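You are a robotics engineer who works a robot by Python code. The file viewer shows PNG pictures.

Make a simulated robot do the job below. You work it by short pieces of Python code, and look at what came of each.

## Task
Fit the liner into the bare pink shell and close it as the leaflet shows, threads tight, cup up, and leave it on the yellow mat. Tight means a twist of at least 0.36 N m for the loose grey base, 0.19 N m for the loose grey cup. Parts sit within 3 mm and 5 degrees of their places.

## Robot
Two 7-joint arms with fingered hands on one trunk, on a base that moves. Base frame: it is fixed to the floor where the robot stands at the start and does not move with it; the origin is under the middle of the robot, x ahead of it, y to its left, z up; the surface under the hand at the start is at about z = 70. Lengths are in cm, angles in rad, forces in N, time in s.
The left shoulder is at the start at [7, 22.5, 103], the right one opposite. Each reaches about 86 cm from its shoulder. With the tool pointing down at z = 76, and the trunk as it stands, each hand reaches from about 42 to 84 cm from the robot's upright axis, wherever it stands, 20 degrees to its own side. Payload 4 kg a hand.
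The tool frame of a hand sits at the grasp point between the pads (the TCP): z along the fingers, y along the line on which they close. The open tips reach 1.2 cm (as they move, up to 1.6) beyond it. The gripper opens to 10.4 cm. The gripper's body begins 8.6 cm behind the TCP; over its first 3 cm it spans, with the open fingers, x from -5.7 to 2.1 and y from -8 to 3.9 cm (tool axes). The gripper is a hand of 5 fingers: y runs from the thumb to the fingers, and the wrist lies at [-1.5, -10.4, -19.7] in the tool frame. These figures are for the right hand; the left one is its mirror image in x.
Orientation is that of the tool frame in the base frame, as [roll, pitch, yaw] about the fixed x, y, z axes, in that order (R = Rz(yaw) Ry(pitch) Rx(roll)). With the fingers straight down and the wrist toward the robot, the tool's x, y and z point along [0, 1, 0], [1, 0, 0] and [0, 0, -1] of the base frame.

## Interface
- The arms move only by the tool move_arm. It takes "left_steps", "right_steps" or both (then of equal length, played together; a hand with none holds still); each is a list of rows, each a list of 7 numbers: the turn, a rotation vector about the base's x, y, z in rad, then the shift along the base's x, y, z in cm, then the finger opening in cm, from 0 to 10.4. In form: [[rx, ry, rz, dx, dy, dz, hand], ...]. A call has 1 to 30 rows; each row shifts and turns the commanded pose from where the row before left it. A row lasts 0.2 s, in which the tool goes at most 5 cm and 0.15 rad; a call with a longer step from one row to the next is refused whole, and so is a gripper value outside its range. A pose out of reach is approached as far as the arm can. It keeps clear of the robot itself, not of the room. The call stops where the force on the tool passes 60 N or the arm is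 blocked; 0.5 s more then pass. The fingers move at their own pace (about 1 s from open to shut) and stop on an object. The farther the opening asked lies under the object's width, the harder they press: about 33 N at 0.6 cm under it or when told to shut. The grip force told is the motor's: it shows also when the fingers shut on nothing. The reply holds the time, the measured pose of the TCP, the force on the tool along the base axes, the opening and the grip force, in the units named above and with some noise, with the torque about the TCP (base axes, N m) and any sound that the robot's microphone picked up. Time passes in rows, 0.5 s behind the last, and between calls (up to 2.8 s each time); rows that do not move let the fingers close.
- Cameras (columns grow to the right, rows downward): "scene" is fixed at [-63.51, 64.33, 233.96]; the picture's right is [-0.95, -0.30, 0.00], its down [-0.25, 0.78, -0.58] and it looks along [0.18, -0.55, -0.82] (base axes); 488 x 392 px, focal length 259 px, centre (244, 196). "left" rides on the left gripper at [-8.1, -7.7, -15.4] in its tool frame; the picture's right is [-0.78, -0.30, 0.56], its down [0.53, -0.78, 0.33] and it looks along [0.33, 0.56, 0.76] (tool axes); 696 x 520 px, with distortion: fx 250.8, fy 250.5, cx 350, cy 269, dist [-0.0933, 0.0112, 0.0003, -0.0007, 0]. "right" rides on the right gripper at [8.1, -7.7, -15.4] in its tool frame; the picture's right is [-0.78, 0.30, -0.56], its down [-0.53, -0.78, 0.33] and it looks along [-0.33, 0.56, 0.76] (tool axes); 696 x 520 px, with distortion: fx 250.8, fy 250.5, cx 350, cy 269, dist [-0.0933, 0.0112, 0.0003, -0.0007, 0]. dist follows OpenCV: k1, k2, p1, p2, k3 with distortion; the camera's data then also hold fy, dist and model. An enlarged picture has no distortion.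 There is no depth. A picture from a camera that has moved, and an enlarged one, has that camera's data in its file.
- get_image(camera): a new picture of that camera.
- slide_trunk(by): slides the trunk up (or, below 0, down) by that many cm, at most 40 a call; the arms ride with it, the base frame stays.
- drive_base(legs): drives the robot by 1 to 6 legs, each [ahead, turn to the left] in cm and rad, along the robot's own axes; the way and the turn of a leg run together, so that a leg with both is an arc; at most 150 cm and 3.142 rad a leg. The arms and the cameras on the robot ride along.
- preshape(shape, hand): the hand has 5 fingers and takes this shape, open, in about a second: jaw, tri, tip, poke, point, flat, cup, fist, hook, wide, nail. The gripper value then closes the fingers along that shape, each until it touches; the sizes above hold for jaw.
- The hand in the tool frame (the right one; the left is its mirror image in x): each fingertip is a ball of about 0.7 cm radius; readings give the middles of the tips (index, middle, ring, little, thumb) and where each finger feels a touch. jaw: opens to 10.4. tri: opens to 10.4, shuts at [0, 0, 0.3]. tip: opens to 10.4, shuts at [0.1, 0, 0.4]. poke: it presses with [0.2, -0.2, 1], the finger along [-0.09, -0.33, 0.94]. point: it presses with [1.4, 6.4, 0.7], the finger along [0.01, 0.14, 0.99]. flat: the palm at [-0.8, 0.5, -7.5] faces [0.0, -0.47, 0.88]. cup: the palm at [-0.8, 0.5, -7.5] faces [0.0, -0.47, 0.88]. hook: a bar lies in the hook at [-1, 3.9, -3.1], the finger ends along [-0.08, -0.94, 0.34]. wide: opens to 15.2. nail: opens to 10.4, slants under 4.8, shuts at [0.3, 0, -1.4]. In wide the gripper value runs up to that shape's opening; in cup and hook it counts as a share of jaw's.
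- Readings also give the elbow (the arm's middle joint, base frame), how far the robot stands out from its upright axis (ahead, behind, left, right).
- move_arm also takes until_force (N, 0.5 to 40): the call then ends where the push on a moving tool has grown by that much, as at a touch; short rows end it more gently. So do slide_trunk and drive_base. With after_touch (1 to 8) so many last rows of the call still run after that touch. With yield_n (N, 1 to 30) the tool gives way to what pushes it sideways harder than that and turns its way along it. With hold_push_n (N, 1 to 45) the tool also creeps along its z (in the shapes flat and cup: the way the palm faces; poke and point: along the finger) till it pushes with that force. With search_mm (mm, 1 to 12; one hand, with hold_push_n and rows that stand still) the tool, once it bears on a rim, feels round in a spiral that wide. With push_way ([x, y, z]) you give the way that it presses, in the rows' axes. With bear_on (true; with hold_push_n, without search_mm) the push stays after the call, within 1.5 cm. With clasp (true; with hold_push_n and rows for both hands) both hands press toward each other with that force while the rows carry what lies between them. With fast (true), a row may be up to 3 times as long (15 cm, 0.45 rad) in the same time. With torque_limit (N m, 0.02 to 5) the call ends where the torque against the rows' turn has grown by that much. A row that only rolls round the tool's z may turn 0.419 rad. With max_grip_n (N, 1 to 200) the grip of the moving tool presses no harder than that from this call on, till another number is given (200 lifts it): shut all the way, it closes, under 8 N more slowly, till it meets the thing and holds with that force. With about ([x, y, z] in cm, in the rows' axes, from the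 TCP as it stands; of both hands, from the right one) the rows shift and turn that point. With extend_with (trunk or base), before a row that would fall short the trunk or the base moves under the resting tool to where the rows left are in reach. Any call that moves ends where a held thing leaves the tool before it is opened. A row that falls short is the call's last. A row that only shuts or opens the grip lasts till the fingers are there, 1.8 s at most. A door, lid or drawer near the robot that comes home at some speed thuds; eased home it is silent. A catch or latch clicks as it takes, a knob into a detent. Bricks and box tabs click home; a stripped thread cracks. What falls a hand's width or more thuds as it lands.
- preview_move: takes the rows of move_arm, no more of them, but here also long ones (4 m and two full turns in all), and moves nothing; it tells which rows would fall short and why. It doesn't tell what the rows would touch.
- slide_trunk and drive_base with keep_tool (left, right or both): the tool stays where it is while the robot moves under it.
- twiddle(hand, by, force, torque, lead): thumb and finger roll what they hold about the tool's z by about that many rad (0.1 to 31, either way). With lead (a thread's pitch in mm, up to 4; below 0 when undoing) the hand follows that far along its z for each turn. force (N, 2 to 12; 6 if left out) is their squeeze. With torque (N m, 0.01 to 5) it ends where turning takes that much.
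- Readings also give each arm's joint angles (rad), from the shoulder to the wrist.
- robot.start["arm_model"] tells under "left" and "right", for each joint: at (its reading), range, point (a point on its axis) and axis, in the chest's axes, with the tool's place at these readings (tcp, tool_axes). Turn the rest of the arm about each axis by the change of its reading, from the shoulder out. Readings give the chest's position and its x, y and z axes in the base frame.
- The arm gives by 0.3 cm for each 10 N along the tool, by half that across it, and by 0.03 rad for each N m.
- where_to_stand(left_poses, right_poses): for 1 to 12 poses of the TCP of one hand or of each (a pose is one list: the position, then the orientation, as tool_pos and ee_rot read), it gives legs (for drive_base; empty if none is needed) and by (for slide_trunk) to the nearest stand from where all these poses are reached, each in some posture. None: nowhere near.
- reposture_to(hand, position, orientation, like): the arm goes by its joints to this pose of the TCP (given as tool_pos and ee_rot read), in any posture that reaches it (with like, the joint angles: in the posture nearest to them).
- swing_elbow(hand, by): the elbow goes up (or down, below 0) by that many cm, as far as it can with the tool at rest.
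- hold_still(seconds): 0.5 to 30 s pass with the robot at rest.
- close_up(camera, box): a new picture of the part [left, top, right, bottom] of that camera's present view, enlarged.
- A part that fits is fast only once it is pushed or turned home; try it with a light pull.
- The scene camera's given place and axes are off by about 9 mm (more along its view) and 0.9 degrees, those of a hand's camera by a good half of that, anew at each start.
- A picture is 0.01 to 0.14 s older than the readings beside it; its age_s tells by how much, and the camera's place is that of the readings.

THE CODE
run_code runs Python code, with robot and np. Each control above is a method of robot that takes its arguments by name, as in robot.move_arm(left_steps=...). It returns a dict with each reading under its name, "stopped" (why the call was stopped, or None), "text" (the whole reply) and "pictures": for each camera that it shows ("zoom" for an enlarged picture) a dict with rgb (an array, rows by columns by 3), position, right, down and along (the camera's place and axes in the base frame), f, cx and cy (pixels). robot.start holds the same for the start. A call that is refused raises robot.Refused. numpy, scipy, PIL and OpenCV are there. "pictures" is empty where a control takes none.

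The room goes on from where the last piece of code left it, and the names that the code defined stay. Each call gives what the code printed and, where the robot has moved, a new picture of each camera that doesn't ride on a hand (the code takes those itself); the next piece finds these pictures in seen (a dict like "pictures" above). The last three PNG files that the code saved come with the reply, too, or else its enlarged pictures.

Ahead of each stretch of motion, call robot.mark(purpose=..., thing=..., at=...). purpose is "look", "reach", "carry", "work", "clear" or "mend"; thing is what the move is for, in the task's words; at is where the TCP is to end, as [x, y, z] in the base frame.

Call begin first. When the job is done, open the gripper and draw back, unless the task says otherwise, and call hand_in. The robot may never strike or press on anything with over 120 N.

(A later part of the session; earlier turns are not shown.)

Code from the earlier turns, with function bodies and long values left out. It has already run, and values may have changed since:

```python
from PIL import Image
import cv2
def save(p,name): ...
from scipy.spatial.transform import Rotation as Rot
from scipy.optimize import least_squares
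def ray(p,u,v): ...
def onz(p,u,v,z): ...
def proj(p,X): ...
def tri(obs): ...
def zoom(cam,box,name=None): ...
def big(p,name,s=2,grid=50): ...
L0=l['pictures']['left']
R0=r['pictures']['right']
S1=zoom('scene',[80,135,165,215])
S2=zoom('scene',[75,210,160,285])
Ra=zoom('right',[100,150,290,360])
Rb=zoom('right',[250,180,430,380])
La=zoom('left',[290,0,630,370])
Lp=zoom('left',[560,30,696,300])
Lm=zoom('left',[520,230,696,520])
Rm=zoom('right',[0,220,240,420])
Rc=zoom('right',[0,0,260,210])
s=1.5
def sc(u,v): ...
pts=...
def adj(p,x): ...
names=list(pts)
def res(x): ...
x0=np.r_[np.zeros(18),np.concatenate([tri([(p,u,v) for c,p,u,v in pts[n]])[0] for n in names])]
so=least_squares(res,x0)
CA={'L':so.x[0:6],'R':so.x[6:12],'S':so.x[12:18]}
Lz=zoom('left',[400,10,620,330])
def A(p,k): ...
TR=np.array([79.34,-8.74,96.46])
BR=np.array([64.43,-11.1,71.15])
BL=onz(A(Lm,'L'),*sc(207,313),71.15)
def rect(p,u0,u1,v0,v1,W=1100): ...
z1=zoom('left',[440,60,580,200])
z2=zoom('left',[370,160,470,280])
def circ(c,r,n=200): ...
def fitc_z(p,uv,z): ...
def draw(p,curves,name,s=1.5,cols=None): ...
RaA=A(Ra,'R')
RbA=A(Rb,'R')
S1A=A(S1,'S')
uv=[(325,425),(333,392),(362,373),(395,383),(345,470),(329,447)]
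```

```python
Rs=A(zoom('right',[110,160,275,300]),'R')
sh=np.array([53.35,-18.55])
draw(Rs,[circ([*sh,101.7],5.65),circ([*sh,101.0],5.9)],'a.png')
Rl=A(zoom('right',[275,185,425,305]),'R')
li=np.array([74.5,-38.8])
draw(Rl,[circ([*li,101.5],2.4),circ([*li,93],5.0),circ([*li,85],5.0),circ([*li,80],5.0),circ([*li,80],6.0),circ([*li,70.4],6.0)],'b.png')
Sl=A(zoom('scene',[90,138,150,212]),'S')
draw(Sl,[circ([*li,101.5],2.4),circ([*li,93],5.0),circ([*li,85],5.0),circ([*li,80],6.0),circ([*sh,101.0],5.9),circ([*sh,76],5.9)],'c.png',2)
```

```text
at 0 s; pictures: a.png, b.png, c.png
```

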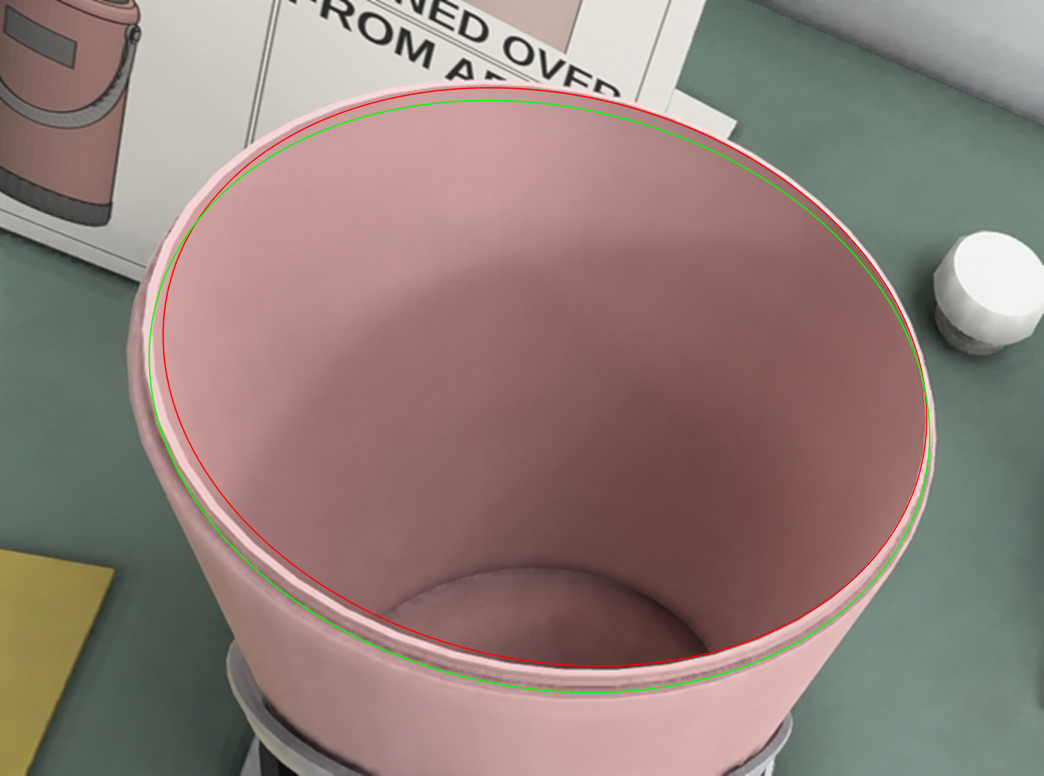

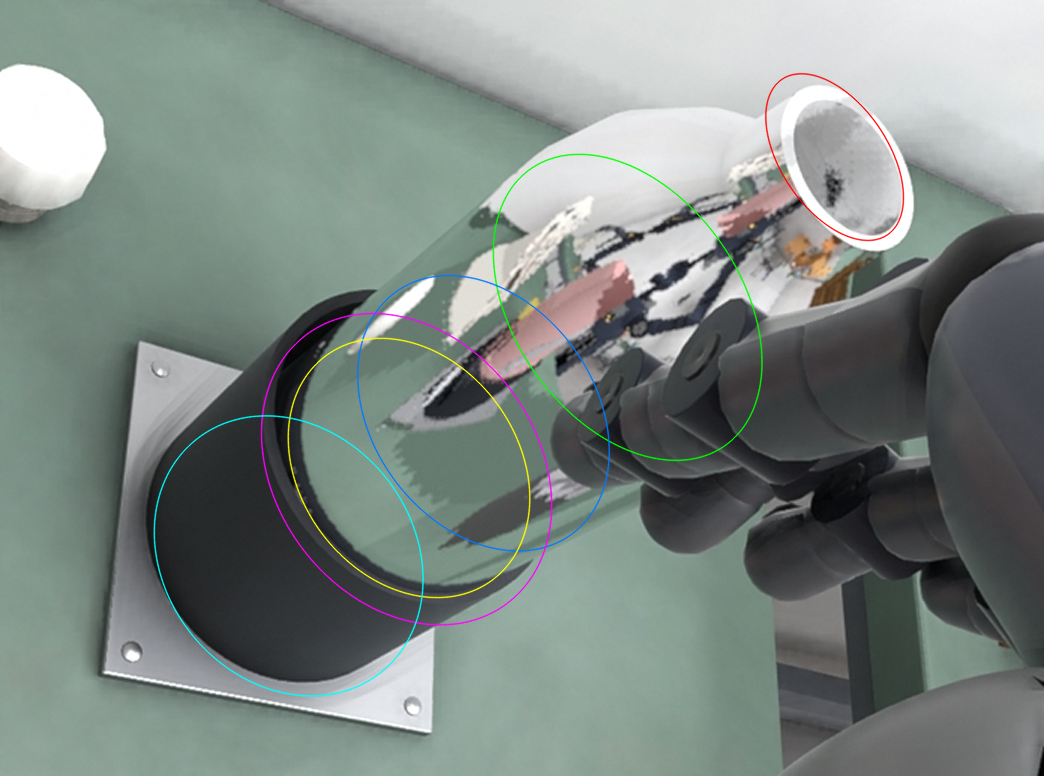

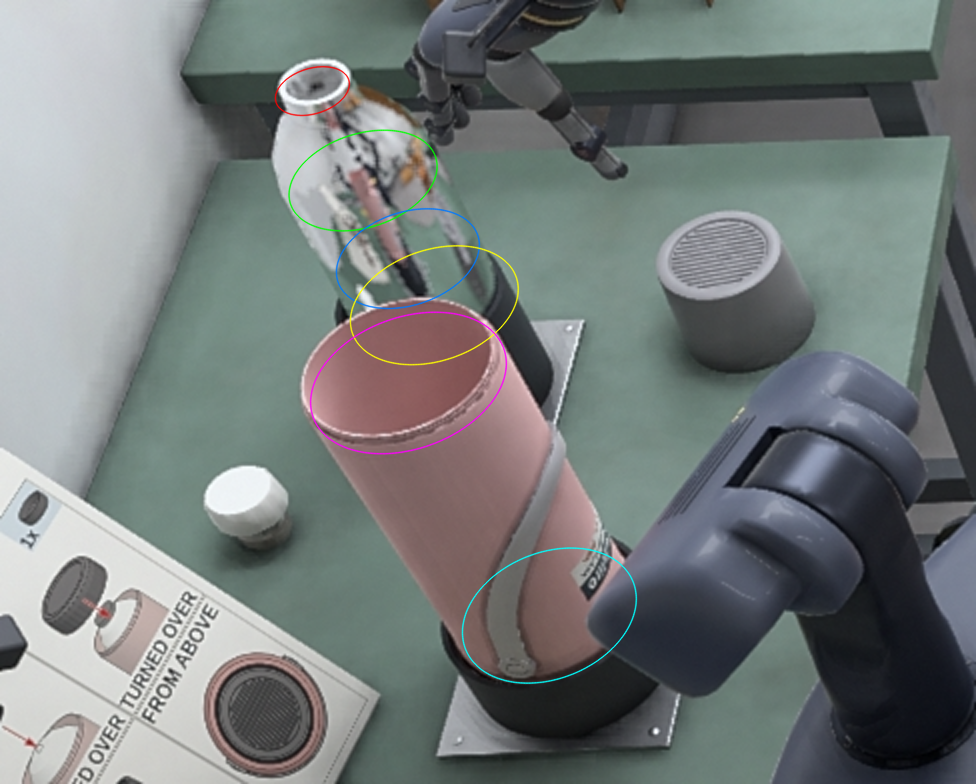

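```python
S3=A(zoom('scene',[0,200,200,392]),'S'); big(S3,'a.png',2)
L3=A(zoom('left',[180,330,480,520]),'L'); big(L3,'b.png',1.5)
S4=A(zoom('scene',[95,240,165,300]),'S'); big(S4,'c.png',2)
```

```text
at 0 s; pictures: a.png, b.png, c.png
```

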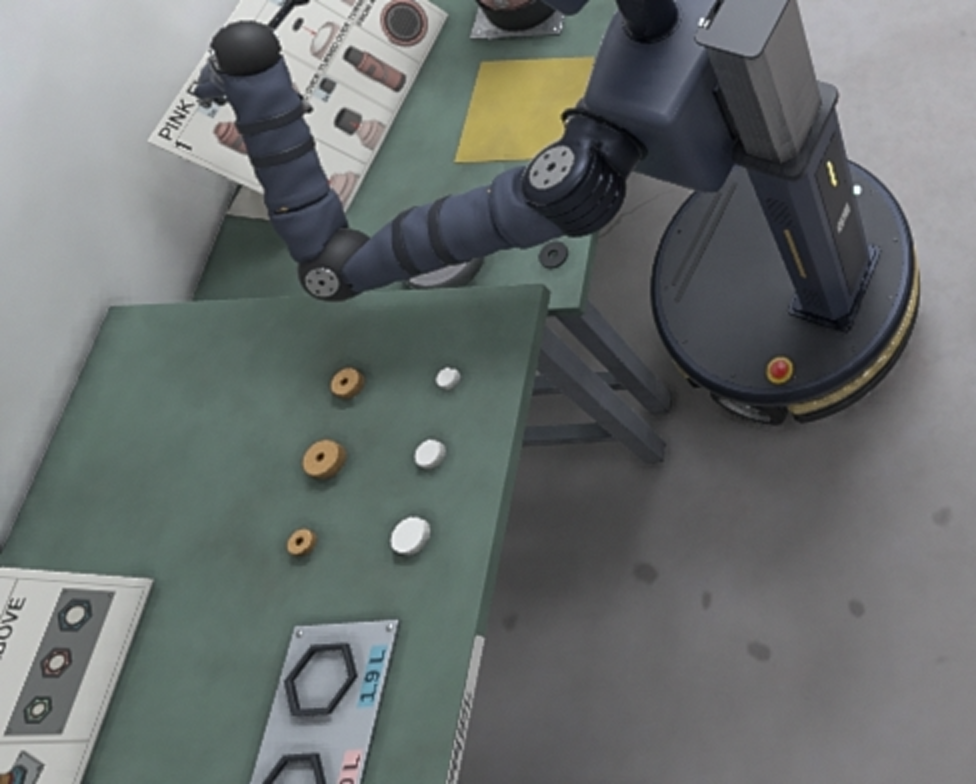

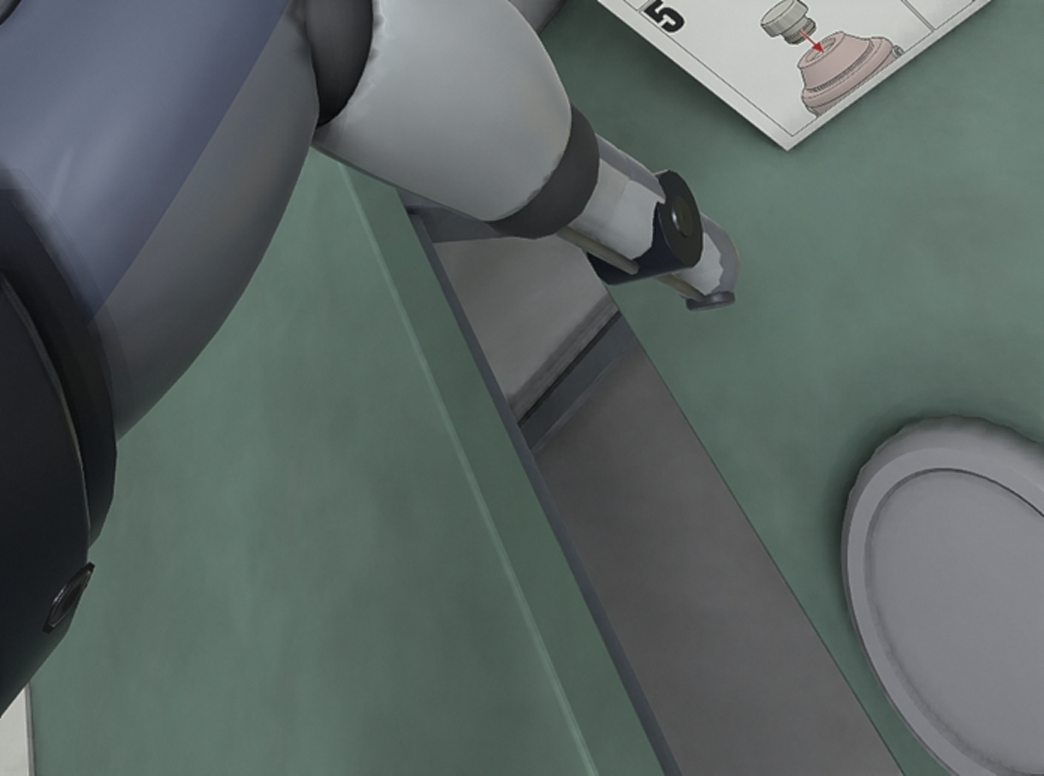

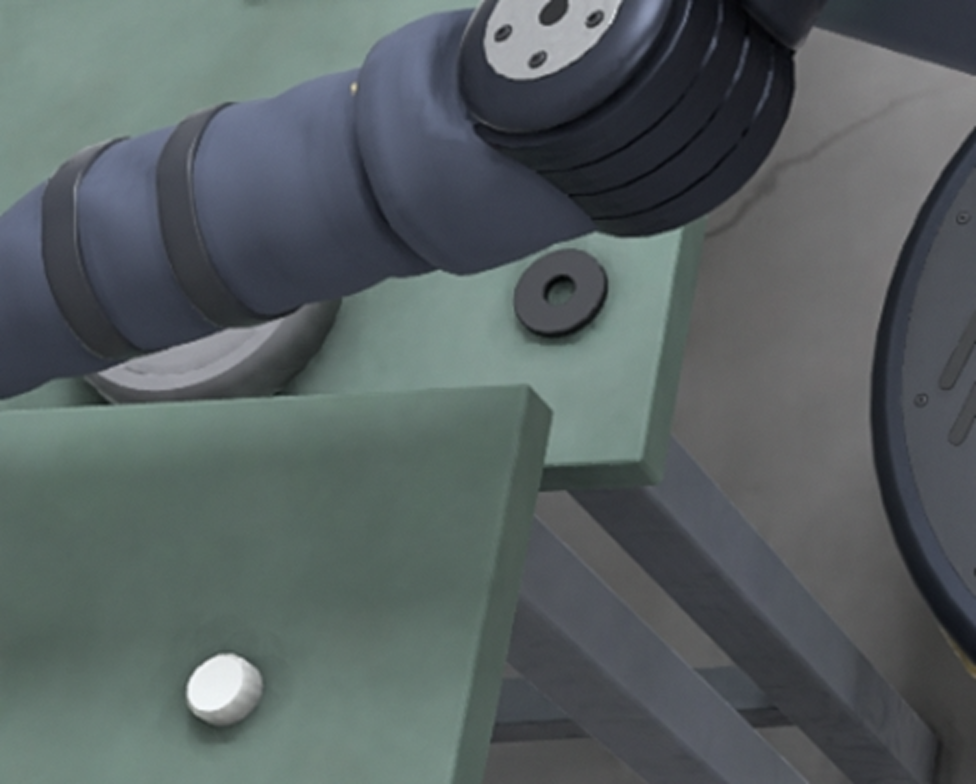

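```python
def h(u,v,s): return ((u+0.5)/s-0.5,(v+0.5)/s-0.5)
print('pad',onz(S4,*h(561,291,2),70.8), onz(S4,*h(514,298,2),70.8), onz(S4,*h(607,285,2),70.8))
print('table corner NL',onz(S4,*h(642,461,2),70), 'back-left', onz(S3,*h(195,298,2),70))
print('back right',onz(Sl,*h(216,161,2),70),'front right',onz(Sl,*h(950,137,2),70))
for z in (80,84,86,88,90):
    print(z,'S',onz(S4,*h(527,385,2),z),onz(S3,*h(109,307,2),z),'L',onz(L3,*h(345,170,1.5),z),onz(L3,*h(594,772,1.5),z))
LmA=A(Lm,'L')
uv=[sc(*q) for q in [(264,605),(272,560),(310,541),(365,562),(420,625),(449,700),(438,750),(400,765),(340,745),(285,680)]]
for z in (72.5,73,73.5): print('base recess',z,fitc_z(LmA,uv,z))
# arm model
AM=robot.start['arm_model']
def fk(hand,q,chest=np.array([0,0,103.05])):
    m=AM[hand]; R=np.eye(3); t=np.zeros(3); P=[];Ax=[]
    for i in range(7):
        p=R@np.array(m['point'][i])+t; a=R@np.array(m['axis'][i]); a/=np.linalg.norm(a)
        Ri=Rot.from_rotvec(a*(q[i]-m['at'][i])).as_matrix()
        R=Ri@R; t=Ri@(t-p)+p; P.append(p+chest);Ax.append(a)
    return R@np.array(m['tcp'])+t+chest, R@np.array(m['tool_axes']).T, np.array(P), np.array(Ax)
print(fk('left',robot.start['left_joint angles']))
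print(robot.start['text'])
```

```text
pad [21.38 23.35 70.8 ] [23.4  24.38 70.8 ] [19.37 22.37 70.8 ]
table corner NL [13.44 29.52 70.  ] back-left [71.   46.46 70.  ]
back right [109.81 -53.62  70.  ] front right [ 53.6  -75.26  70.  ]
80 S [15.64 30.12 80.  ] [73.61 52.44 80.  ] L [66.   55.51 80.  ] [37.43 44.93 80.  ]
84 S [13.58 31.   84.  ] [70.04 52.74 84.  ] L [64.18 50.93 84.  ] [38.78 41.52 84.  ]
86 S [12.55 31.45 86.  ] [68.26 52.89 86.  ] L [63.27 48.63 86.  ] [39.46 39.82 86.  ]
88 S [11.52 31.89 88.  ] [66.47 53.05 88.  ] L [62.35 46.34 88.  ] [40.13 38.11 88.  ]
90 S [10.49 32.33 90.  ] [64.69 53.2  90.  ] L [61.44 44.05 90.  ] [40.81 36.41 90.  ]
base recess 72.5 (array([37.6 , 29.38]), np.float64(4.76351133469584), np.float64(0.19324784448219004))
base recess 73 (array([37.74, 29.21]), np.float64(4.708706982244003), np.float64(0.1910245217617277))
base recess 73.5 (array([37.88, 29.03]), np.float64(4.653902629791896), np.float64(0.18880119904126447))
(array([ 56.8 ,  22.31, 100.48]), array([[-0.,  1., -0.],
       [ 1.,  0.,  0.],
       [ 0., -0., -1.]]), array([[  6.98,  15.5 , 103.06],
       [  6.98,  22.5 , 103.06],
       [ 14.92,  27.88, 100.57],
       [ 34.47,  39.57,  96.25],
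       [ 39.5 ,  35.12, 103.81],
       [ 46.38,  23.81, 120.21],
       [ 49.68,  23.81, 115.82]]), array([[ 0.  , -1.  ,  0.  ],
       [ 0.3 ,  0.  ,  0.95],
       [-0.8 , -0.54,  0.25],
       [ 0.3 , -0.72, -0.62],
       [-0.33,  0.54, -0.78],
       [-0.47, -0.81, -0.36],
       [-0.6 , -0.  ,  0.8 ]]))
time: 0.0
left_tool_pos: [57.0, 22.36, 100.48]
left_ee_rot: [-3.141, -0.001, 1.57]
left_wrist_force: [-0.6, 0.7, 0.3]
left_wrist_torque: [-0.02, 0.01, -0.03]
left_width: 10.34
left_grasp_force: 0.0
left_shape: jaw
left_fingertips: [[-0.62, 5.87, 0.26], [1.12, 5.89, 0.41], [2.83, 6.0, -0.01], [4.26, 5.69, -1.9], [0.09, -5.86, 0.17]]
left_joint angles: [1.267, 0.574, -0.531, 1.798, 0.843, -2.011, 0.635]
left_elbow: [34.61, 39.42, 96.01]
right_tool_pos: [49.58, -32.28, 109.61]
right_ee_rot: [3.141, 0.0, 1.571]
right_wrist_force: [0.3, 0.1, -0.4]
right_wrist_torque: [0.0, -0.03, 0.01]
right_width: 10.36
right_grasp_force: 0.1
right_shape: jaw
right_fingertips: [[0.57, 5.79, 0.25], [-1.01, 5.9, 0.31], [-2.88, 5.89, 0.04], [-4.36, 5.59, -1.89], [0.03, -5.9, 0.22]]
right_joint angles: [-0.136, 2.26, 0.525, 1.796, 1.986, -1.129, 0.564]
right_elbow: [11.72, -47.4, 124.34]
trunk travel left (down, up): [-52.5, 41.5]
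robot x, y, heading: [0.43, 0.17, 0.001]
stands out: [64.5, 27.0, 47.5, 55.4]
chest position: [0.03, -0.03, 103.05]
chest axes: [[1.0, 0.0, -0.0002], [0.0, 1.0, 0.0], [0.0002, 0.0, 1.0]]
at 0 s; pictures: none, as the robot has not moved
```

```python
from scipy.spatial.transform import Slerp
from scipy.interpolate import PchipInterpolator
def Rm_(rpy): return Rot.from_euler('xyz',rpy).as_matrix()
def Rz(a): return Rot.from_rotvec([0,0,np.radians(a)]).as_matrix()
def Rax(ax,a): 
    ax=np.asarray(ax,float); return Rot.from_rotvec(ax/np.linalg.norm(ax)*np.radians(a)).as_matrix()
RD=np.array([[0,1,0],[1,0,0],[0,0,-1.]]).T
def down(yaw): return Rz(yaw)@RD
def side(psi,up=1):
    z=np.array([np.cos(np.radians(psi)),np.sin(np.radians(psi)),0]); x=np.array([0,0,float(up)]); return np.c_[x,np.cross(z,x),z]
ST=dict(robot.start)
CMD={'left':[np.array([56.9,22.3,100.48]),RD.copy(),10.4],'right':[np.array([49.6,-32.25,109.65]),RD.copy(),10.4]}
def meas(hand,s=None):
    s=s or ST; return np.array(s[hand+'_tool_pos']),Rm_(s[hand+'_ee_rot'])
def dense(start,wps,N=400):
    """smooth curve through waypoints (p,R,w); returns dense samples"""
    K=[start]+list(wps)
    P=np.array([k[0] for k in K],float); Rs=Rot.from_matrix([k[1] for k in K]); W=np.array([k[2] for k in K],float)
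    d=[max(np.linalg.norm(P[i+1]-P[i])/5,(Rs[i+1]*Rs[i].inv()).magnitude()/0.15,1e-3) for i in range(len(K)-1)]
    s=np.r_[0,np.cumsum(d)]; t=np.linspace(0,s[-1],N)
    return PchipInterpolator(s,P)(t),Slerp(s,Rs)(t),np.interp(t,s,W)
def plan(hand,wps,n=None,v=4.2,w=0.135,start=None,ease=True):
    start=start or CMD[hand]
    P,Rs,W=dense(start,wps)
    c=np.maximum(np.linalg.norm(np.diff(P,axis=0),axis=1)/v,(Rs[1:]*Rs[:-1].inv()).magnitude()/w)+1e-9
    c=np.r_[0,np.cumsum(c)]
    def prof(n):
        if not ease or n<4: return np.ones(n)
        k=np.ones(n); k[0]=0.45;k[-1]=0.35
        if n>6: k[1]=0.85;k[-2]=0.7
        return k
    n0=1
    while prof(n0).sum()<c[-1]-1e-6: n0+=1
    n=max(n or 0,n0); k=prof(n); u=np.cumsum(k)/k.sum()*c[-1]
    idx=np.interp(u,c,np.arange(len(c))); sl=Slerp(np.arange(len(c)),Rs)
    return [(np.array([np.interp(i,np.arange(len(c)),P[:,j]) for j in range(3)]),sl(min(i,len(c)-1)).as_matrix(),float(np.interp(i,np.arange(len(c)),W))) for i in idx]
def torows(start,poses):
    rows=[];p0,R0_=start[0],start[1]
    for p,R,w in poses:
        rows.append([*map(float,Rot.from_matrix(R@R0_.T).as_rotvec()),*map(float,p-p0),float(w)]); p0,R0_=p,R
    return rows
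def report(o,hands=('left','right')):
    global ST
    ST={**ST,**{k:v for k,v in o.items() if k!='pictures'}}
    print('t',o.get('time'),'stopped:',o.get('stopped'),'chest',o.get('chest position'))
    for hd in hands:
        p,R=meas(hd)
        print(hd,'pos',p,'err',p-CMD[hd][0],'roterr',np.degrees(Rot.from_matrix(R@CMD[hd][1].T).as_rotvec()),'F',ST[hd+'_wrist_force'],'T',ST[hd+'_wrist_torque'],'w',ST[hd+'_width'],'g',ST[hd+'_grasp_force'])
        print('   q',ST[hd+'_joint angles'],'elbow',ST[hd+'_elbow'])
    known=('time','left_tool_pos','left_ee_rot','left_wrist','left_width','left_grasp','left_shape','left_fingertips','left_joint','left_elbow','right_tool_pos','right_ee_rot','right_wrist','right_width','right_grasp','right_shape','right_fingertips','right_joint','right_elbow','trunk travel','robot x','stands out','chest ')
    for ln in o['text'].split('\n'):
        if not ln.startswith(known): print('   >',ln)
def run(left=None,right=None,quiet=False,**kw):
    a={}
    n=max(len(left or []),len(right or []))
    for hd,ps in(('left',left),('right',right)):
        if ps:
            ps=list(ps)+[ps[-1]]*(n-len(ps)); a[hd+'_steps']=torows(CMD[hd],ps)
    o=robot.move_arm(**a,**kw)
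    for hd,ps in(('left',left),('right',right)):
        if ps:
            CMD[hd]=[np.array(ps[-1][0]),np.array(ps[-1][1]),ps[-1][2]]
    report(o,[hd for hd,ps in(('left',left),('right',right)) if ps])
    if o.get('stopped'):
        for hd,ps in(('left',left),('right',right)):
            if ps: CMD[hd][0],CMD[hd][1]=meas(hd)
    return o
def ikstep(hand,q,p,R,chest):
    q=np.array(q,float); rg=np.array(AM[hand]['range'])
    for it in range(60):
        t,Rt,P,Ax=fk(hand,q,chest)
        e=np.r_[(p-t)/30,Rot.from_matrix(R@Rt.T).as_rotvec()]
        if np.linalg.norm(e)<1e-4: break
        J=np.r_[np.cross(Ax,t-P).T/30,Ax.T]
        m=np.minimum(q-rg[:,0],rg[:,1]-q); Wt=np.diag(np.clip(m/0.4,0.05,1))
        q=np.clip(q+Wt@J.T@np.linalg.solve(J@Wt@J.T+1e-4*np.eye(6),e)*0.8,rg[:,0],rg[:,1])
    return q,np.linalg.norm(e)
def sim(hand,poses,q=None,cz=None,every=2):
    q=ST[hand+'_joint angles'] if q is None else q
    ch=np.array([0,0,cz or ST['chest position'][2]])
    for i,(p,R,w) in enumerate(poses):
        q,e=ikstep(hand,q,p,R,ch)
        if i%every==0 or i==len(poses)-1:
            P=fk(hand,q,ch)[2]; print(i,'tcp',p,'q',q,'elb',P[3],'wr',P[5],'e %.3f'%e)
    return q
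# holder fit
uvb=[sc(*q) for q in [(150,490),(149,530),(165,585),(205,635),(260,670),(310,681),(345,676)]]
print('holder foot',fitc_z(Rl,uvb,70.45))
uvt=[sc(*q) for q in [(372,290),(325,300),(290,340),(275,400),(290,480),(340,555),(400,597),(460,604),(510,585)]]
for z in (79,80,81,82): print('holder top',z,fitc_z(Rl,uvt,z))
LIN=np.array([74.6,-38.65])
g=np.array([*LIN,87.3])+side(22)[:,2]*0.4
wp=[(g-side(22)[:,2]*11+[0,0,3],side(22),10.4),(g,side(22),10.4)]
pa=plan('right',wp); print(len(pa)); q1=sim('right',pa)
print(robot.preview_move(right_steps=torows(CMD['right'],pa))['text'])
```

```text
holder foot (array([ 75.22, -38.41]), np.float64(6.226229589640542), np.float64(0.02795630058585115))
holder top 79 (array([ 76.41, -39.21]), np.float64(6.287025803092352), np.float64(0.09712355342578952))
holder top 80 (array([ 75.66, -38.89]), np.float64(6.150013248967369), np.float64(0.09500694908261707))
holder top 81 (array([ 74.9 , -38.56]), np.float64(6.013000694844371), np.float64(0.09289034473943646))
holder top 82 (array([ 74.15, -38.23]), np.float64(5.875988140719707), np.float64(0.09077374039626125))
19
0 tcp [ 49.62 -33.18 108.98] q [-0.11  2.21  0.49  1.82  1.95 -1.1   0.6 ] elb [ 10.93 -48.42 123.18] wr [ 38.56 -35.21 128.32] e 0.000
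2 tcp [ 50.04 -36.44 106.28] q [ 0.02  2.    0.35  1.92  1.79 -1.    0.76] elb [  8.54 -52.26 117.36] wr [ 36.48 -40.22 123.67] e 0.000
4 tcp [ 51.1  -39.   103.46] q [ 0.24  1.7   0.16  1.99  1.53 -0.99  0.94] elb [  7.76 -55.15 108.12] wr [ 34.94 -43.92 118.13] e 0.000
6 tcp [ 52.75 -40.74 100.73] q [ 0.24  1.2   0.36  2.03  1.18 -1.2   1.01] elb [ 11.44 -53.53  92.58] wr [ 34.27 -45.92 112.23] e 0.000
8 tcp [ 54.95 -41.81  98.09] q [ 0.14  0.99  0.42  2.05  0.98 -1.08  1.12] elb [ 11.3  -50.51  86.05] wr [ 34.6  -46.36 106.18] e 0.000
10 tcp [ 57.64 -42.37  95.52] q [ 0.14  0.78  0.39  2.03  0.75 -0.94  1.26] elb [ 11.93 -46.21  80.57] wr [ 35.99 -45.45 100.21] e 0.000
12 tcp [ 60.79 -42.58  93.01] q [ 0.18  0.54  0.35  1.97  0.52 -0.8   1.38] elb [ 13.88 -40.    75.88] wr [ 38.49 -43.45  94.52] e 0.000
14 tcp [ 64.36 -42.62  90.57] q [ 0.26  0.28  0.36  1.85  0.3  -0.62  1.46] elb [ 16.99 -32.25  73.11] wr [ 42.1  -40.67  89.34] e 0.000
16 tcp [ 71.2  -40.23  88.23] q [ 0.42  0.17  0.3   1.59  0.17 -0.48  1.45] elb [ 22.05 -28.75  74.31] wr [ 49.   -37.94  86.73] e 0.000
18 tcp [ 74.97 -38.5   87.3 ] q [ 0.52  0.12  0.28  1.44  0.11 -0.4   1.44] elb [ 24.87 -27.08  75.65] wr [ 52.77 -36.21  85.8 ] e 0.000
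every row is in reach
right fingertips at the last pose, as now bent (base frame): [[77.4, -43.7, 87.9], [77.6, -43.8, 86.2], [77.2, -43.9, 84.5], [75.3, -44.5, 83.0], [73.0, -32.9, 87.3]]
at 0 s; pictures: scene
```

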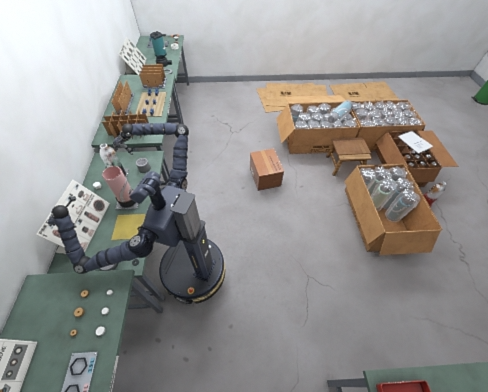

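```python
def hand_spheres(hand,p,R,w):
    S=[]
    for x in(0.6,-1.1,-2.8,-4.3):
        zt=0.3 if x>-4 else -1.9
        S+=[(x,w/2+0.7,zt,0.8),(x,max(w/2+0.6,3.5),-2.5,1.0),(x,max(w/2-1.2,3),-5,1.2),(x,2.3,-7.8,1.5)]
    S+=[(0,-w/2-0.7,0.2,0.8),(0,-max(w/2+0.6,2.5),-2.7,1.1),(0,-max(w/2,4),-5.5,1.6),(0,-4.8,-8.8,2.2)]
    S+=[(-1.6,-1.5,-10.5,3.6),(-1.6,-5,-13,4.0),(-1.5,-7.5,-16,4.5),(-1.5,-10.4,-19.7,5.0),(8.1,-7.7,-15.4,3.0),(4.5,-8,-16,2.5)]
    S=np.array(S)
    if hand=='left': S[:,0]*=-1
    return p+S[:,:3]@R.T,S[:,3]
SH=np.array([53.35,-18.4]); LIN=np.array([74.85,-38.7])
CYL={'shell':[SH,6.1,70,101.8],'nest':[SH,7.2,70,76.5],'liner':[LIN,5.4,70,101.7],'holder':[np.array([75.1,-38.5]),6.2,70,81],'cup':[np.array([58.1,-50.6]),5.1,70,79],'stopper':[np.array([80.9,-21.5]),2.6,70,75.5]}
def dcyl(X,c,r,z0,z1):
    a=np.linalg.norm(X[:,:2]-c,axis=1)-r; b=np.maximum(X[:,2]-z1,z0-X[:,2])
    return np.where((a>0)&(b>0),np.hypot(a,b),np.maximum(a,b))
def dbox(X,o,E,lo,hi):
    q=(X-o)@E; d=np.maximum(np.maximum(lo-q,q-hi),0); return np.linalg.norm(d,axis=1)
ET=Rz(21)
ex=(BR-BL)/np.linalg.norm(BR-BL); ey=(TR-BR); ey=ey-ex*(ey@ex); ey/=np.linalg.norm(ey); EL=np.c_[ex,ey,np.cross(ex,ey)]
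def clear(X,r,skip=()):
    out={k:(dcyl(X,*v)-r).min() for k,v in CYL.items() if k not in skip}
    out['table']=(dbox(X,np.array([13.44,29.52,0]),ET,np.array([0,-112,65]),np.array([60,0,70]))-r).min()
    out['hightable']=(dbox(X,np.array([13.3,31.1,0]),ET,np.array([0,0,60]),np.array([60,120,85]))-r).min()
    out['leaflet']=(dbox(X,BL,EL,np.array([0,-1,-1]),np.array([41.3,29.5,1]))-r).min()
    out['wall']=(83.5-X@ET[:,0]-r).min()
    return {k:v for k,v in out.items() if k not in skip}
def check(hand,poses,skip=(),lim=4):
    best={}
    for i,(p,R,w) in enumerate(poses):
        for k,v in clear(*hand_spheres(hand,p,R,w),skip).items():
            if k not in best or v<best[k][0]: best[k]=(round(float(v),1),i)
    print(hand,len(poses),'rows; clearance',{k:v for k,v in best.items() if v[0]<lim})
Rg=side(22); g=np.array([*LIN,87.5])+Rg[:,2]*0.4
pre=g-Rg[:,2]*8+[0,0,0.8]
CMD['right'][2]=15.2
pa=plan('right',[(pre,Rg,15.2)]); check('right',pa)
pa=plan('right',[(np.array([56,-43.5,97.5]),Slerp([0,1],Rot.from_matrix([RD,Rg]))(0.62).as_matrix(),15.2),(pre,Rg,15.2)]); check('right',pa)
robot.mark(purpose='reach',thing='liner',at=list(map(float,g)))
o=robot.preshape(shape='wide',hand='right'); report(o,['right']); print(ST['right_fingertips'])
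o=run(right=pa)
R1=robot.get_image(camera='right')['pictures']['right']; big(R1,'a.png',1.5)
```

```text
right 16 rows; clearance {'liner': (2.7, 9), 'cup': (3.5, 15)}
right 16 rows; clearance {'cup': (3.5, 15)}
t 0.9 stopped: None chest [0.03, -0.04, 103.05]
right pos [ 49.58 -32.28 109.61] err [-0.02 -0.03 -0.04] roterr [ 0.   -0.03  0.01] F [0.3, -0.2, -0.2] T [0.01, 0.02, -0.02] w 15.12 g 0.1
   q [-0.136, 2.26, 0.525, 1.796, 1.986, -1.129, 0.564] elbow [11.72, -47.4, 124.34]
[[0.64, 8.27, -1.35], [-1.06, 8.23, -1.18], [-2.79, 8.15, -1.62], [-4.49, 7.54, -3.42], [-0.02, -8.25, -1.52]]
t 4.5 stopped: None chest [0.0, -0.03, 103.04]
right pos [ 67.98 -41.42  88.34] err [0.18 0.13 0.04] roterr [-0.11 -0.19  0.02] F [0.0, 0.2, -0.2] T [0.02, 0.0, -0.01] w 15.17 g 0.0
   q [0.325, 0.229, 0.305, 1.702, 0.211, -0.506, 1.494] elbow [19.22, -30.37, 73.43]
   > right joints allow a turn about the tool's z of: [2.793, -5.585]
at 5 s; pictures: scene, a.png
```

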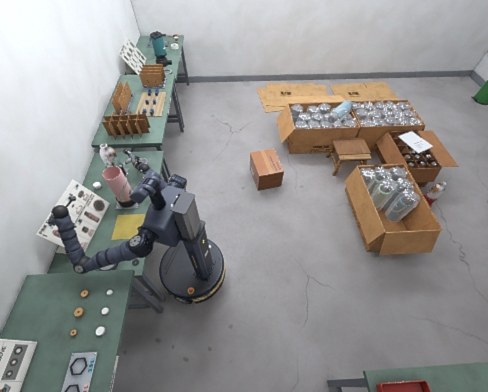

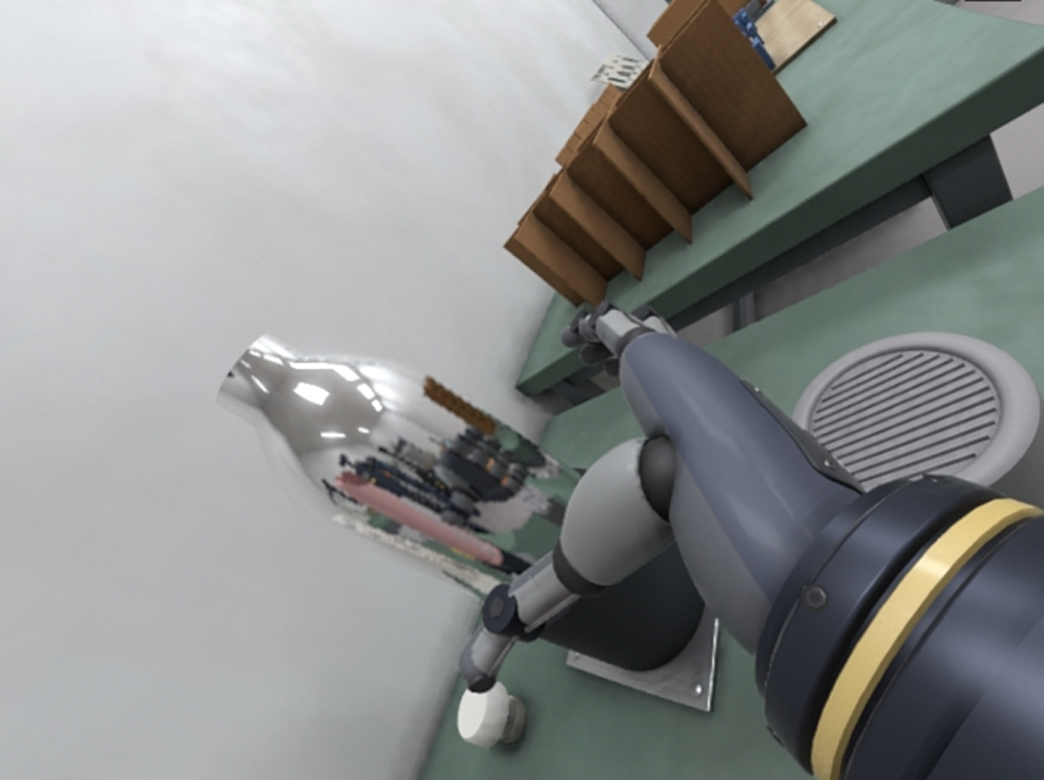

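```python
def Cm(p): return np.c_[p['right'],p['down'],p['along']]
MC={'left':np.r_[Cm(L0).T@CA['L'][:3],Cm(L0).T@CA['L'][3:]],'right':np.r_[Cm(R0).T@CA['R'][:3],Cm(R0).T@CA['R'][3:]]}
def fix(p,cam,x=None):
    x=MC[cam] if x is None else x
    C=Cm(p); return adj(p,np.r_[C@x[:3],C@x[3:]])
Z1=zoom('right',[130,200,420,420]); Z1f=fix(Z1,'right')
draw(Z1f,[circ([74.3,-39.0,101.6],2.4),circ([74.5,-38.9,94],5.25),circ([*LIN,87],5.25),circ([75.1,-38.5,80.7],6.15)],'a.png')
Z2=zoom('right',[290,380,500,520]); big(Z2,'b.png',1.5)
Z3=zoom('right',[510,200,696,340]); big(Z3,'c.png',1.5)
```

```text
at 5 s; pictures: a.png, b.png, c.png
```

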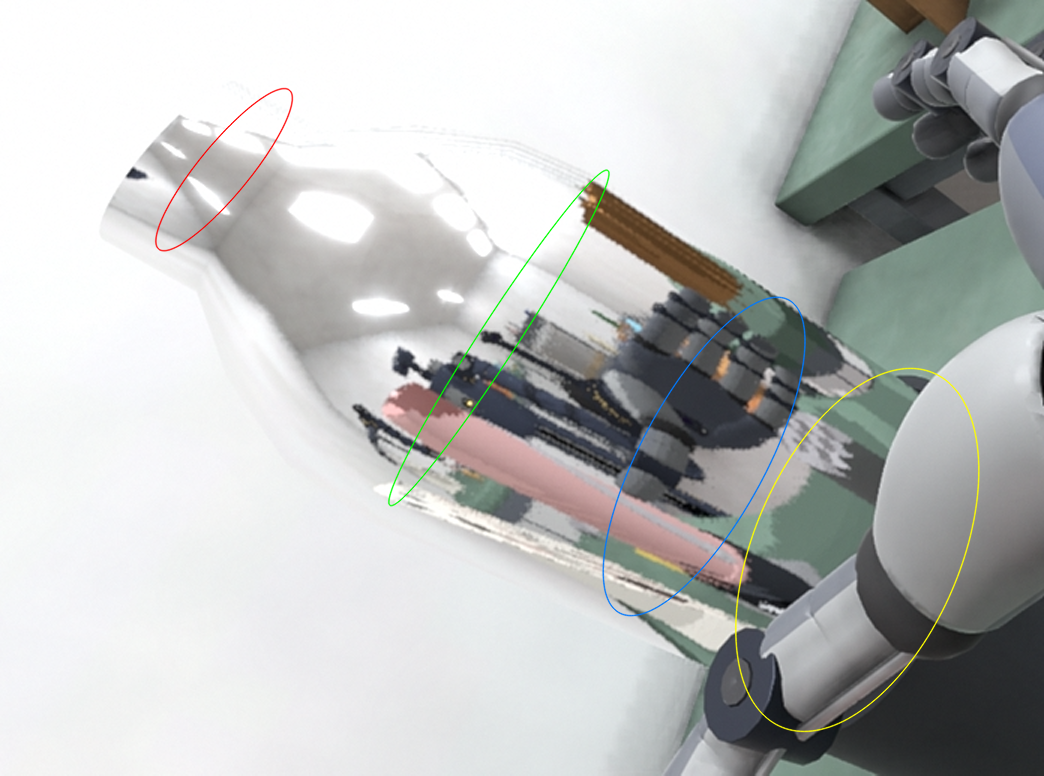

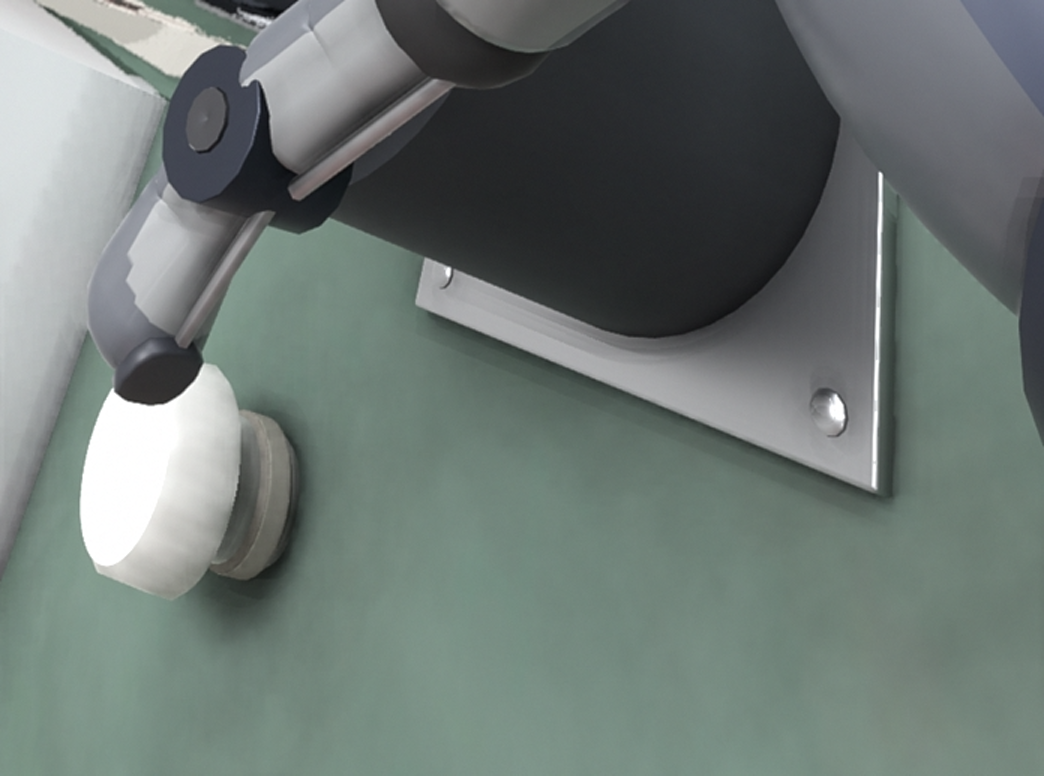

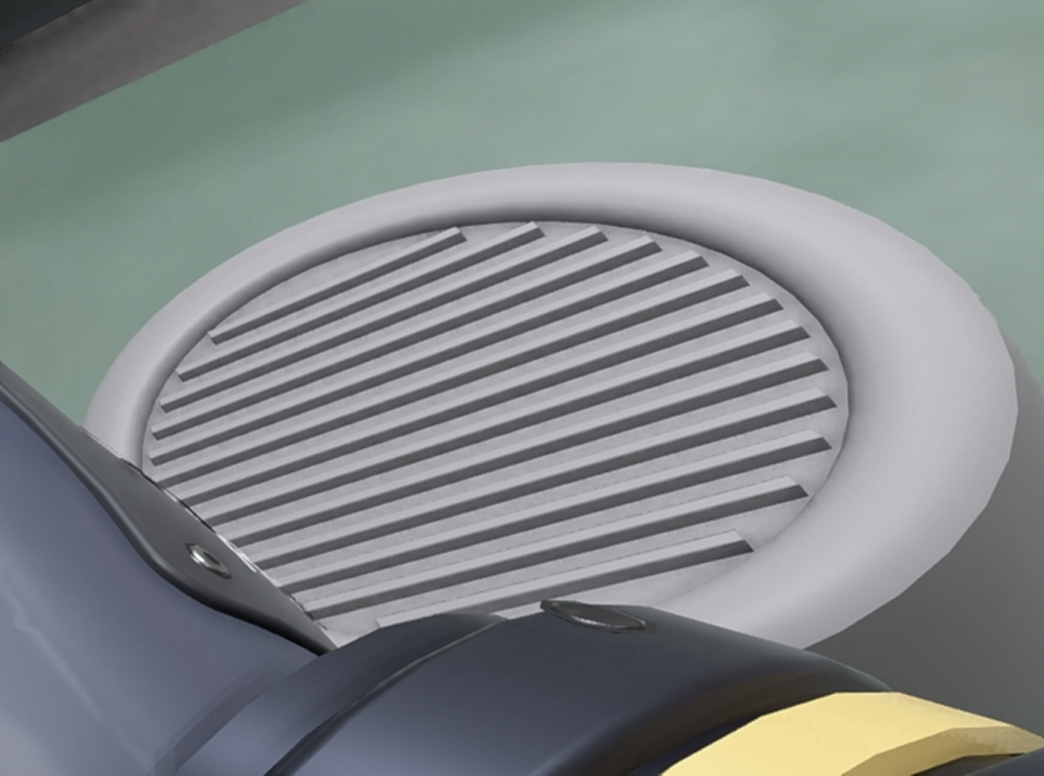

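```python
OBS={k:[({'L':'left','R':'right','S':'scene'}[c],p,u,v,0) for c,p,u,v in vv] for k,vv in pts.items()}
OBS['lplateNLscrew']=[('right',Rb,220,271,0),('right',Z2,*sc(829,411),1)]
OBS['lplateFLscrew'].append(('right',Z2,*sc(441,271),1))
OBS['linertop'].append(('right',Z1,*sc(141,173),1))
MC['scene']=np.r_[Cm(S1).T@CA['S'][:3],Cm(S1).T@CA['S'][3:]]
def bundle(extra=None,verbose=True):
    names=list(OBS); views=sorted({(c,k) for n in names for c,p,u,v,k in OBS[n] if c!='scene'}); cams=['left','right','scene']
    nv=len(views)
    def res(x):
        c={k:x[6*i:6*i+6] for i,k in enumerate(cams)}; vv={k:x[18+6*i:24+6*i] for i,k in enumerate(views)}
        P={n:x[18+6*nv+3*i:21+6*nv+3*i] for i,n in enumerate(names)}; out=[]
        for n in names:
            for cam,p,u,v,k in OBS[n]:
                xx=c[cam]+(vv[(cam,k)] if cam!='scene' else 0)
                out+=list((proj(fix(p,cam,xx),P[n])[0]-[u,v])/p['f']/(0.0012 if n not in('linertop','stopper') else 0.003))
        for k,sp,sr in(('left',0.3,0.005),('right',0.3,0.005),('scene',0.7,0.012)):
            out+=list(c[k][:3]/sp)+list(c[k][3:]/sr)
        for k in views: out+=list(vv[k][:3]/0.08)+list(vv[k][3:]/0.0012)
        scr=[n for n in names if 'screw' in n]
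        out+=[(P[n][2]-P[scr[0]][2])/0.04 for n in scr[1:]]
        out+=[(P['matFR'][2]-P['matFL'][2])/0.05,(P['plateFLscrew'][2]-P['matFR'][2]-0.3)/0.2,(P['matFR'][2]-70.1)/0.7]
        if extra: out+=extra(P,c)
        return np.array(out)
    x0=np.r_[MC['left'],MC['right'],MC['scene'],np.zeros(6*nv),np.concatenate([tri([(fix(p,c),u,v) for c,p,u,v,k in OBS[n]])[0] for n in names])]
    so=least_squares(res,x0)
    for i,k in enumerate(cams):
        MC[k]=so.x[6*i:6*i+6]
        if verbose: print(k,MC[k][:3],np.degrees(MC[k][3:]))
    PT={n:so.x[18+6*nv+3*i:21+6*nv+3*i] for i,n in enumerate(names)}
    if verbose:
        for n in names: print(n,PT[n])
        print('chi',np.round(so.fun,1))
    return PT
PT=bundle()
Z1f=fix(Z1,'right')
def sil(p,a,b,z):
    # two silhouette points -> bearing centre ray and radius at range of LIN
    o,d1=ray(p,*a);o,d2=ray(p,*b); b1=np.arctan2(d1[1],d1[0]);b2=np.arctan2(d2[1],d2[0]); D=np.linalg.norm(LIN-o[:2]); m=(b1+b2)/2
    return o[:2]+D*np.array([np.cos(m),np.sin(m)]), D*np.sin(abs(b1-b2)/2), o[2]+D*d1[2]/np.hypot(*d1[:2]), o[2]+D*d2[2]/np.hypot(*d2[:2])
print(sil(Z1f,sc(592,182),sc(378,492),0)); print(sil(Z1f,sc(780,300),sc(618,598),0)); print(sil(Z1f,sc(180,116),sc(100,232),0))
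```

```text
left [-0.2  -0.22  0.18] [-0.09 -0.29 -0.11]
right [-0.25  0.03 -0.1 ] [-0.49  0.23  0.06]
scene [ 0.16 -0.05  0.25] [ 0.58  0.63 -0.15]
matFR [53.43 -4.61 70.17]
matFL [46.5  14.   70.16]
plateFLscrew [57.4  -9.79 70.56]
plateNLscrew [ 44.62 -14.68  70.56]
lplateFLscrew [ 78.26 -30.61  70.58]
lplateNRscrew [ 71.24 -46.08  70.56]
stopper [ 81.08 -21.58  75.49]
leafTR [79.44 -8.78 96.47]
leafBR [ 64.6  -11.19  71.08]
linertop [ 72.81 -38.25 102.72]
lplateNLscrew [ 66.95 -34.83  70.56]
chi [ 0.  -0.1 -0.1 -0.2  1.   0.   0.   0.  -0.2 -0.1 -0.1  0.   0.5 -0.6  0.   0.2 -0.8  0.1 -0.1  0.1  1.1 -0.8  0.6  0.4 -0.1  0.1 -0.4 -0.5  0.3  0.5  0.5
 -0.7 -0.3 -0.2 -0.1 -0.1 -0.1  0.2  0.  -0.1 -0.1  0.8 -1.1 -0.6  0.6  0.7  0.1 -0.6 -0.3  1.2 -0.5 -0.  -0.7 -0.7  0.6 -0.3 -1.  -0.4 -0.8  0.1 -0.3 -1.7
  0.8  0.2  0.2 -0.1  0.4  0.8  0.9 -0.2 -0.2 -0.2  0.2 -0.1 -0.2 -0.1 -0.2  0.2 -0.1 -0.3  0.1 -0.1 -0.  -0.2  0.  -0.2  0.1  0.2 -0.   0.3 -0.  -0.2  0.
  0.5  0.1]
(array([ 74.86, -38.82]), np.float64(4.982914962850935), np.float64(94.23428942458804), np.float64(94.52435704858627))
(array([ 74.86, -38.89]), np.float64(5.013844599518874), np.float64(87.21787951530312), np.float64(87.22009378817765))
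(array([ 74.8 , -38.05]), np.float64(1.617604283070844), np.float64(103.3990274500837), np.float64(103.09966186097151))
at 5 s; pictures: none, as the robot has not moved
```

```python
Z4=zoom('right',[135,205,330,385])
im=np.asarray(Z4['rgb']).astype(float); 
e=np.clip((im-150)*2.4,0,255); Z4e=dict(Z4); Z4e['rgb']=e
big(Z4e,'a.png',1.5)
Z5=zoom('scene',[92,138,132,178]); big(Z5,'b.png',2)
print(sil(fix(R1,'right'),sc(219,402),sc(268,335),0))
```

```text
(array([ 74.85, -38.65]), np.float64(2.2104041463342217), np.float64(102.96104720880456), np.float64(103.0265361738082))
at 5 s; pictures: a.png, b.png
```

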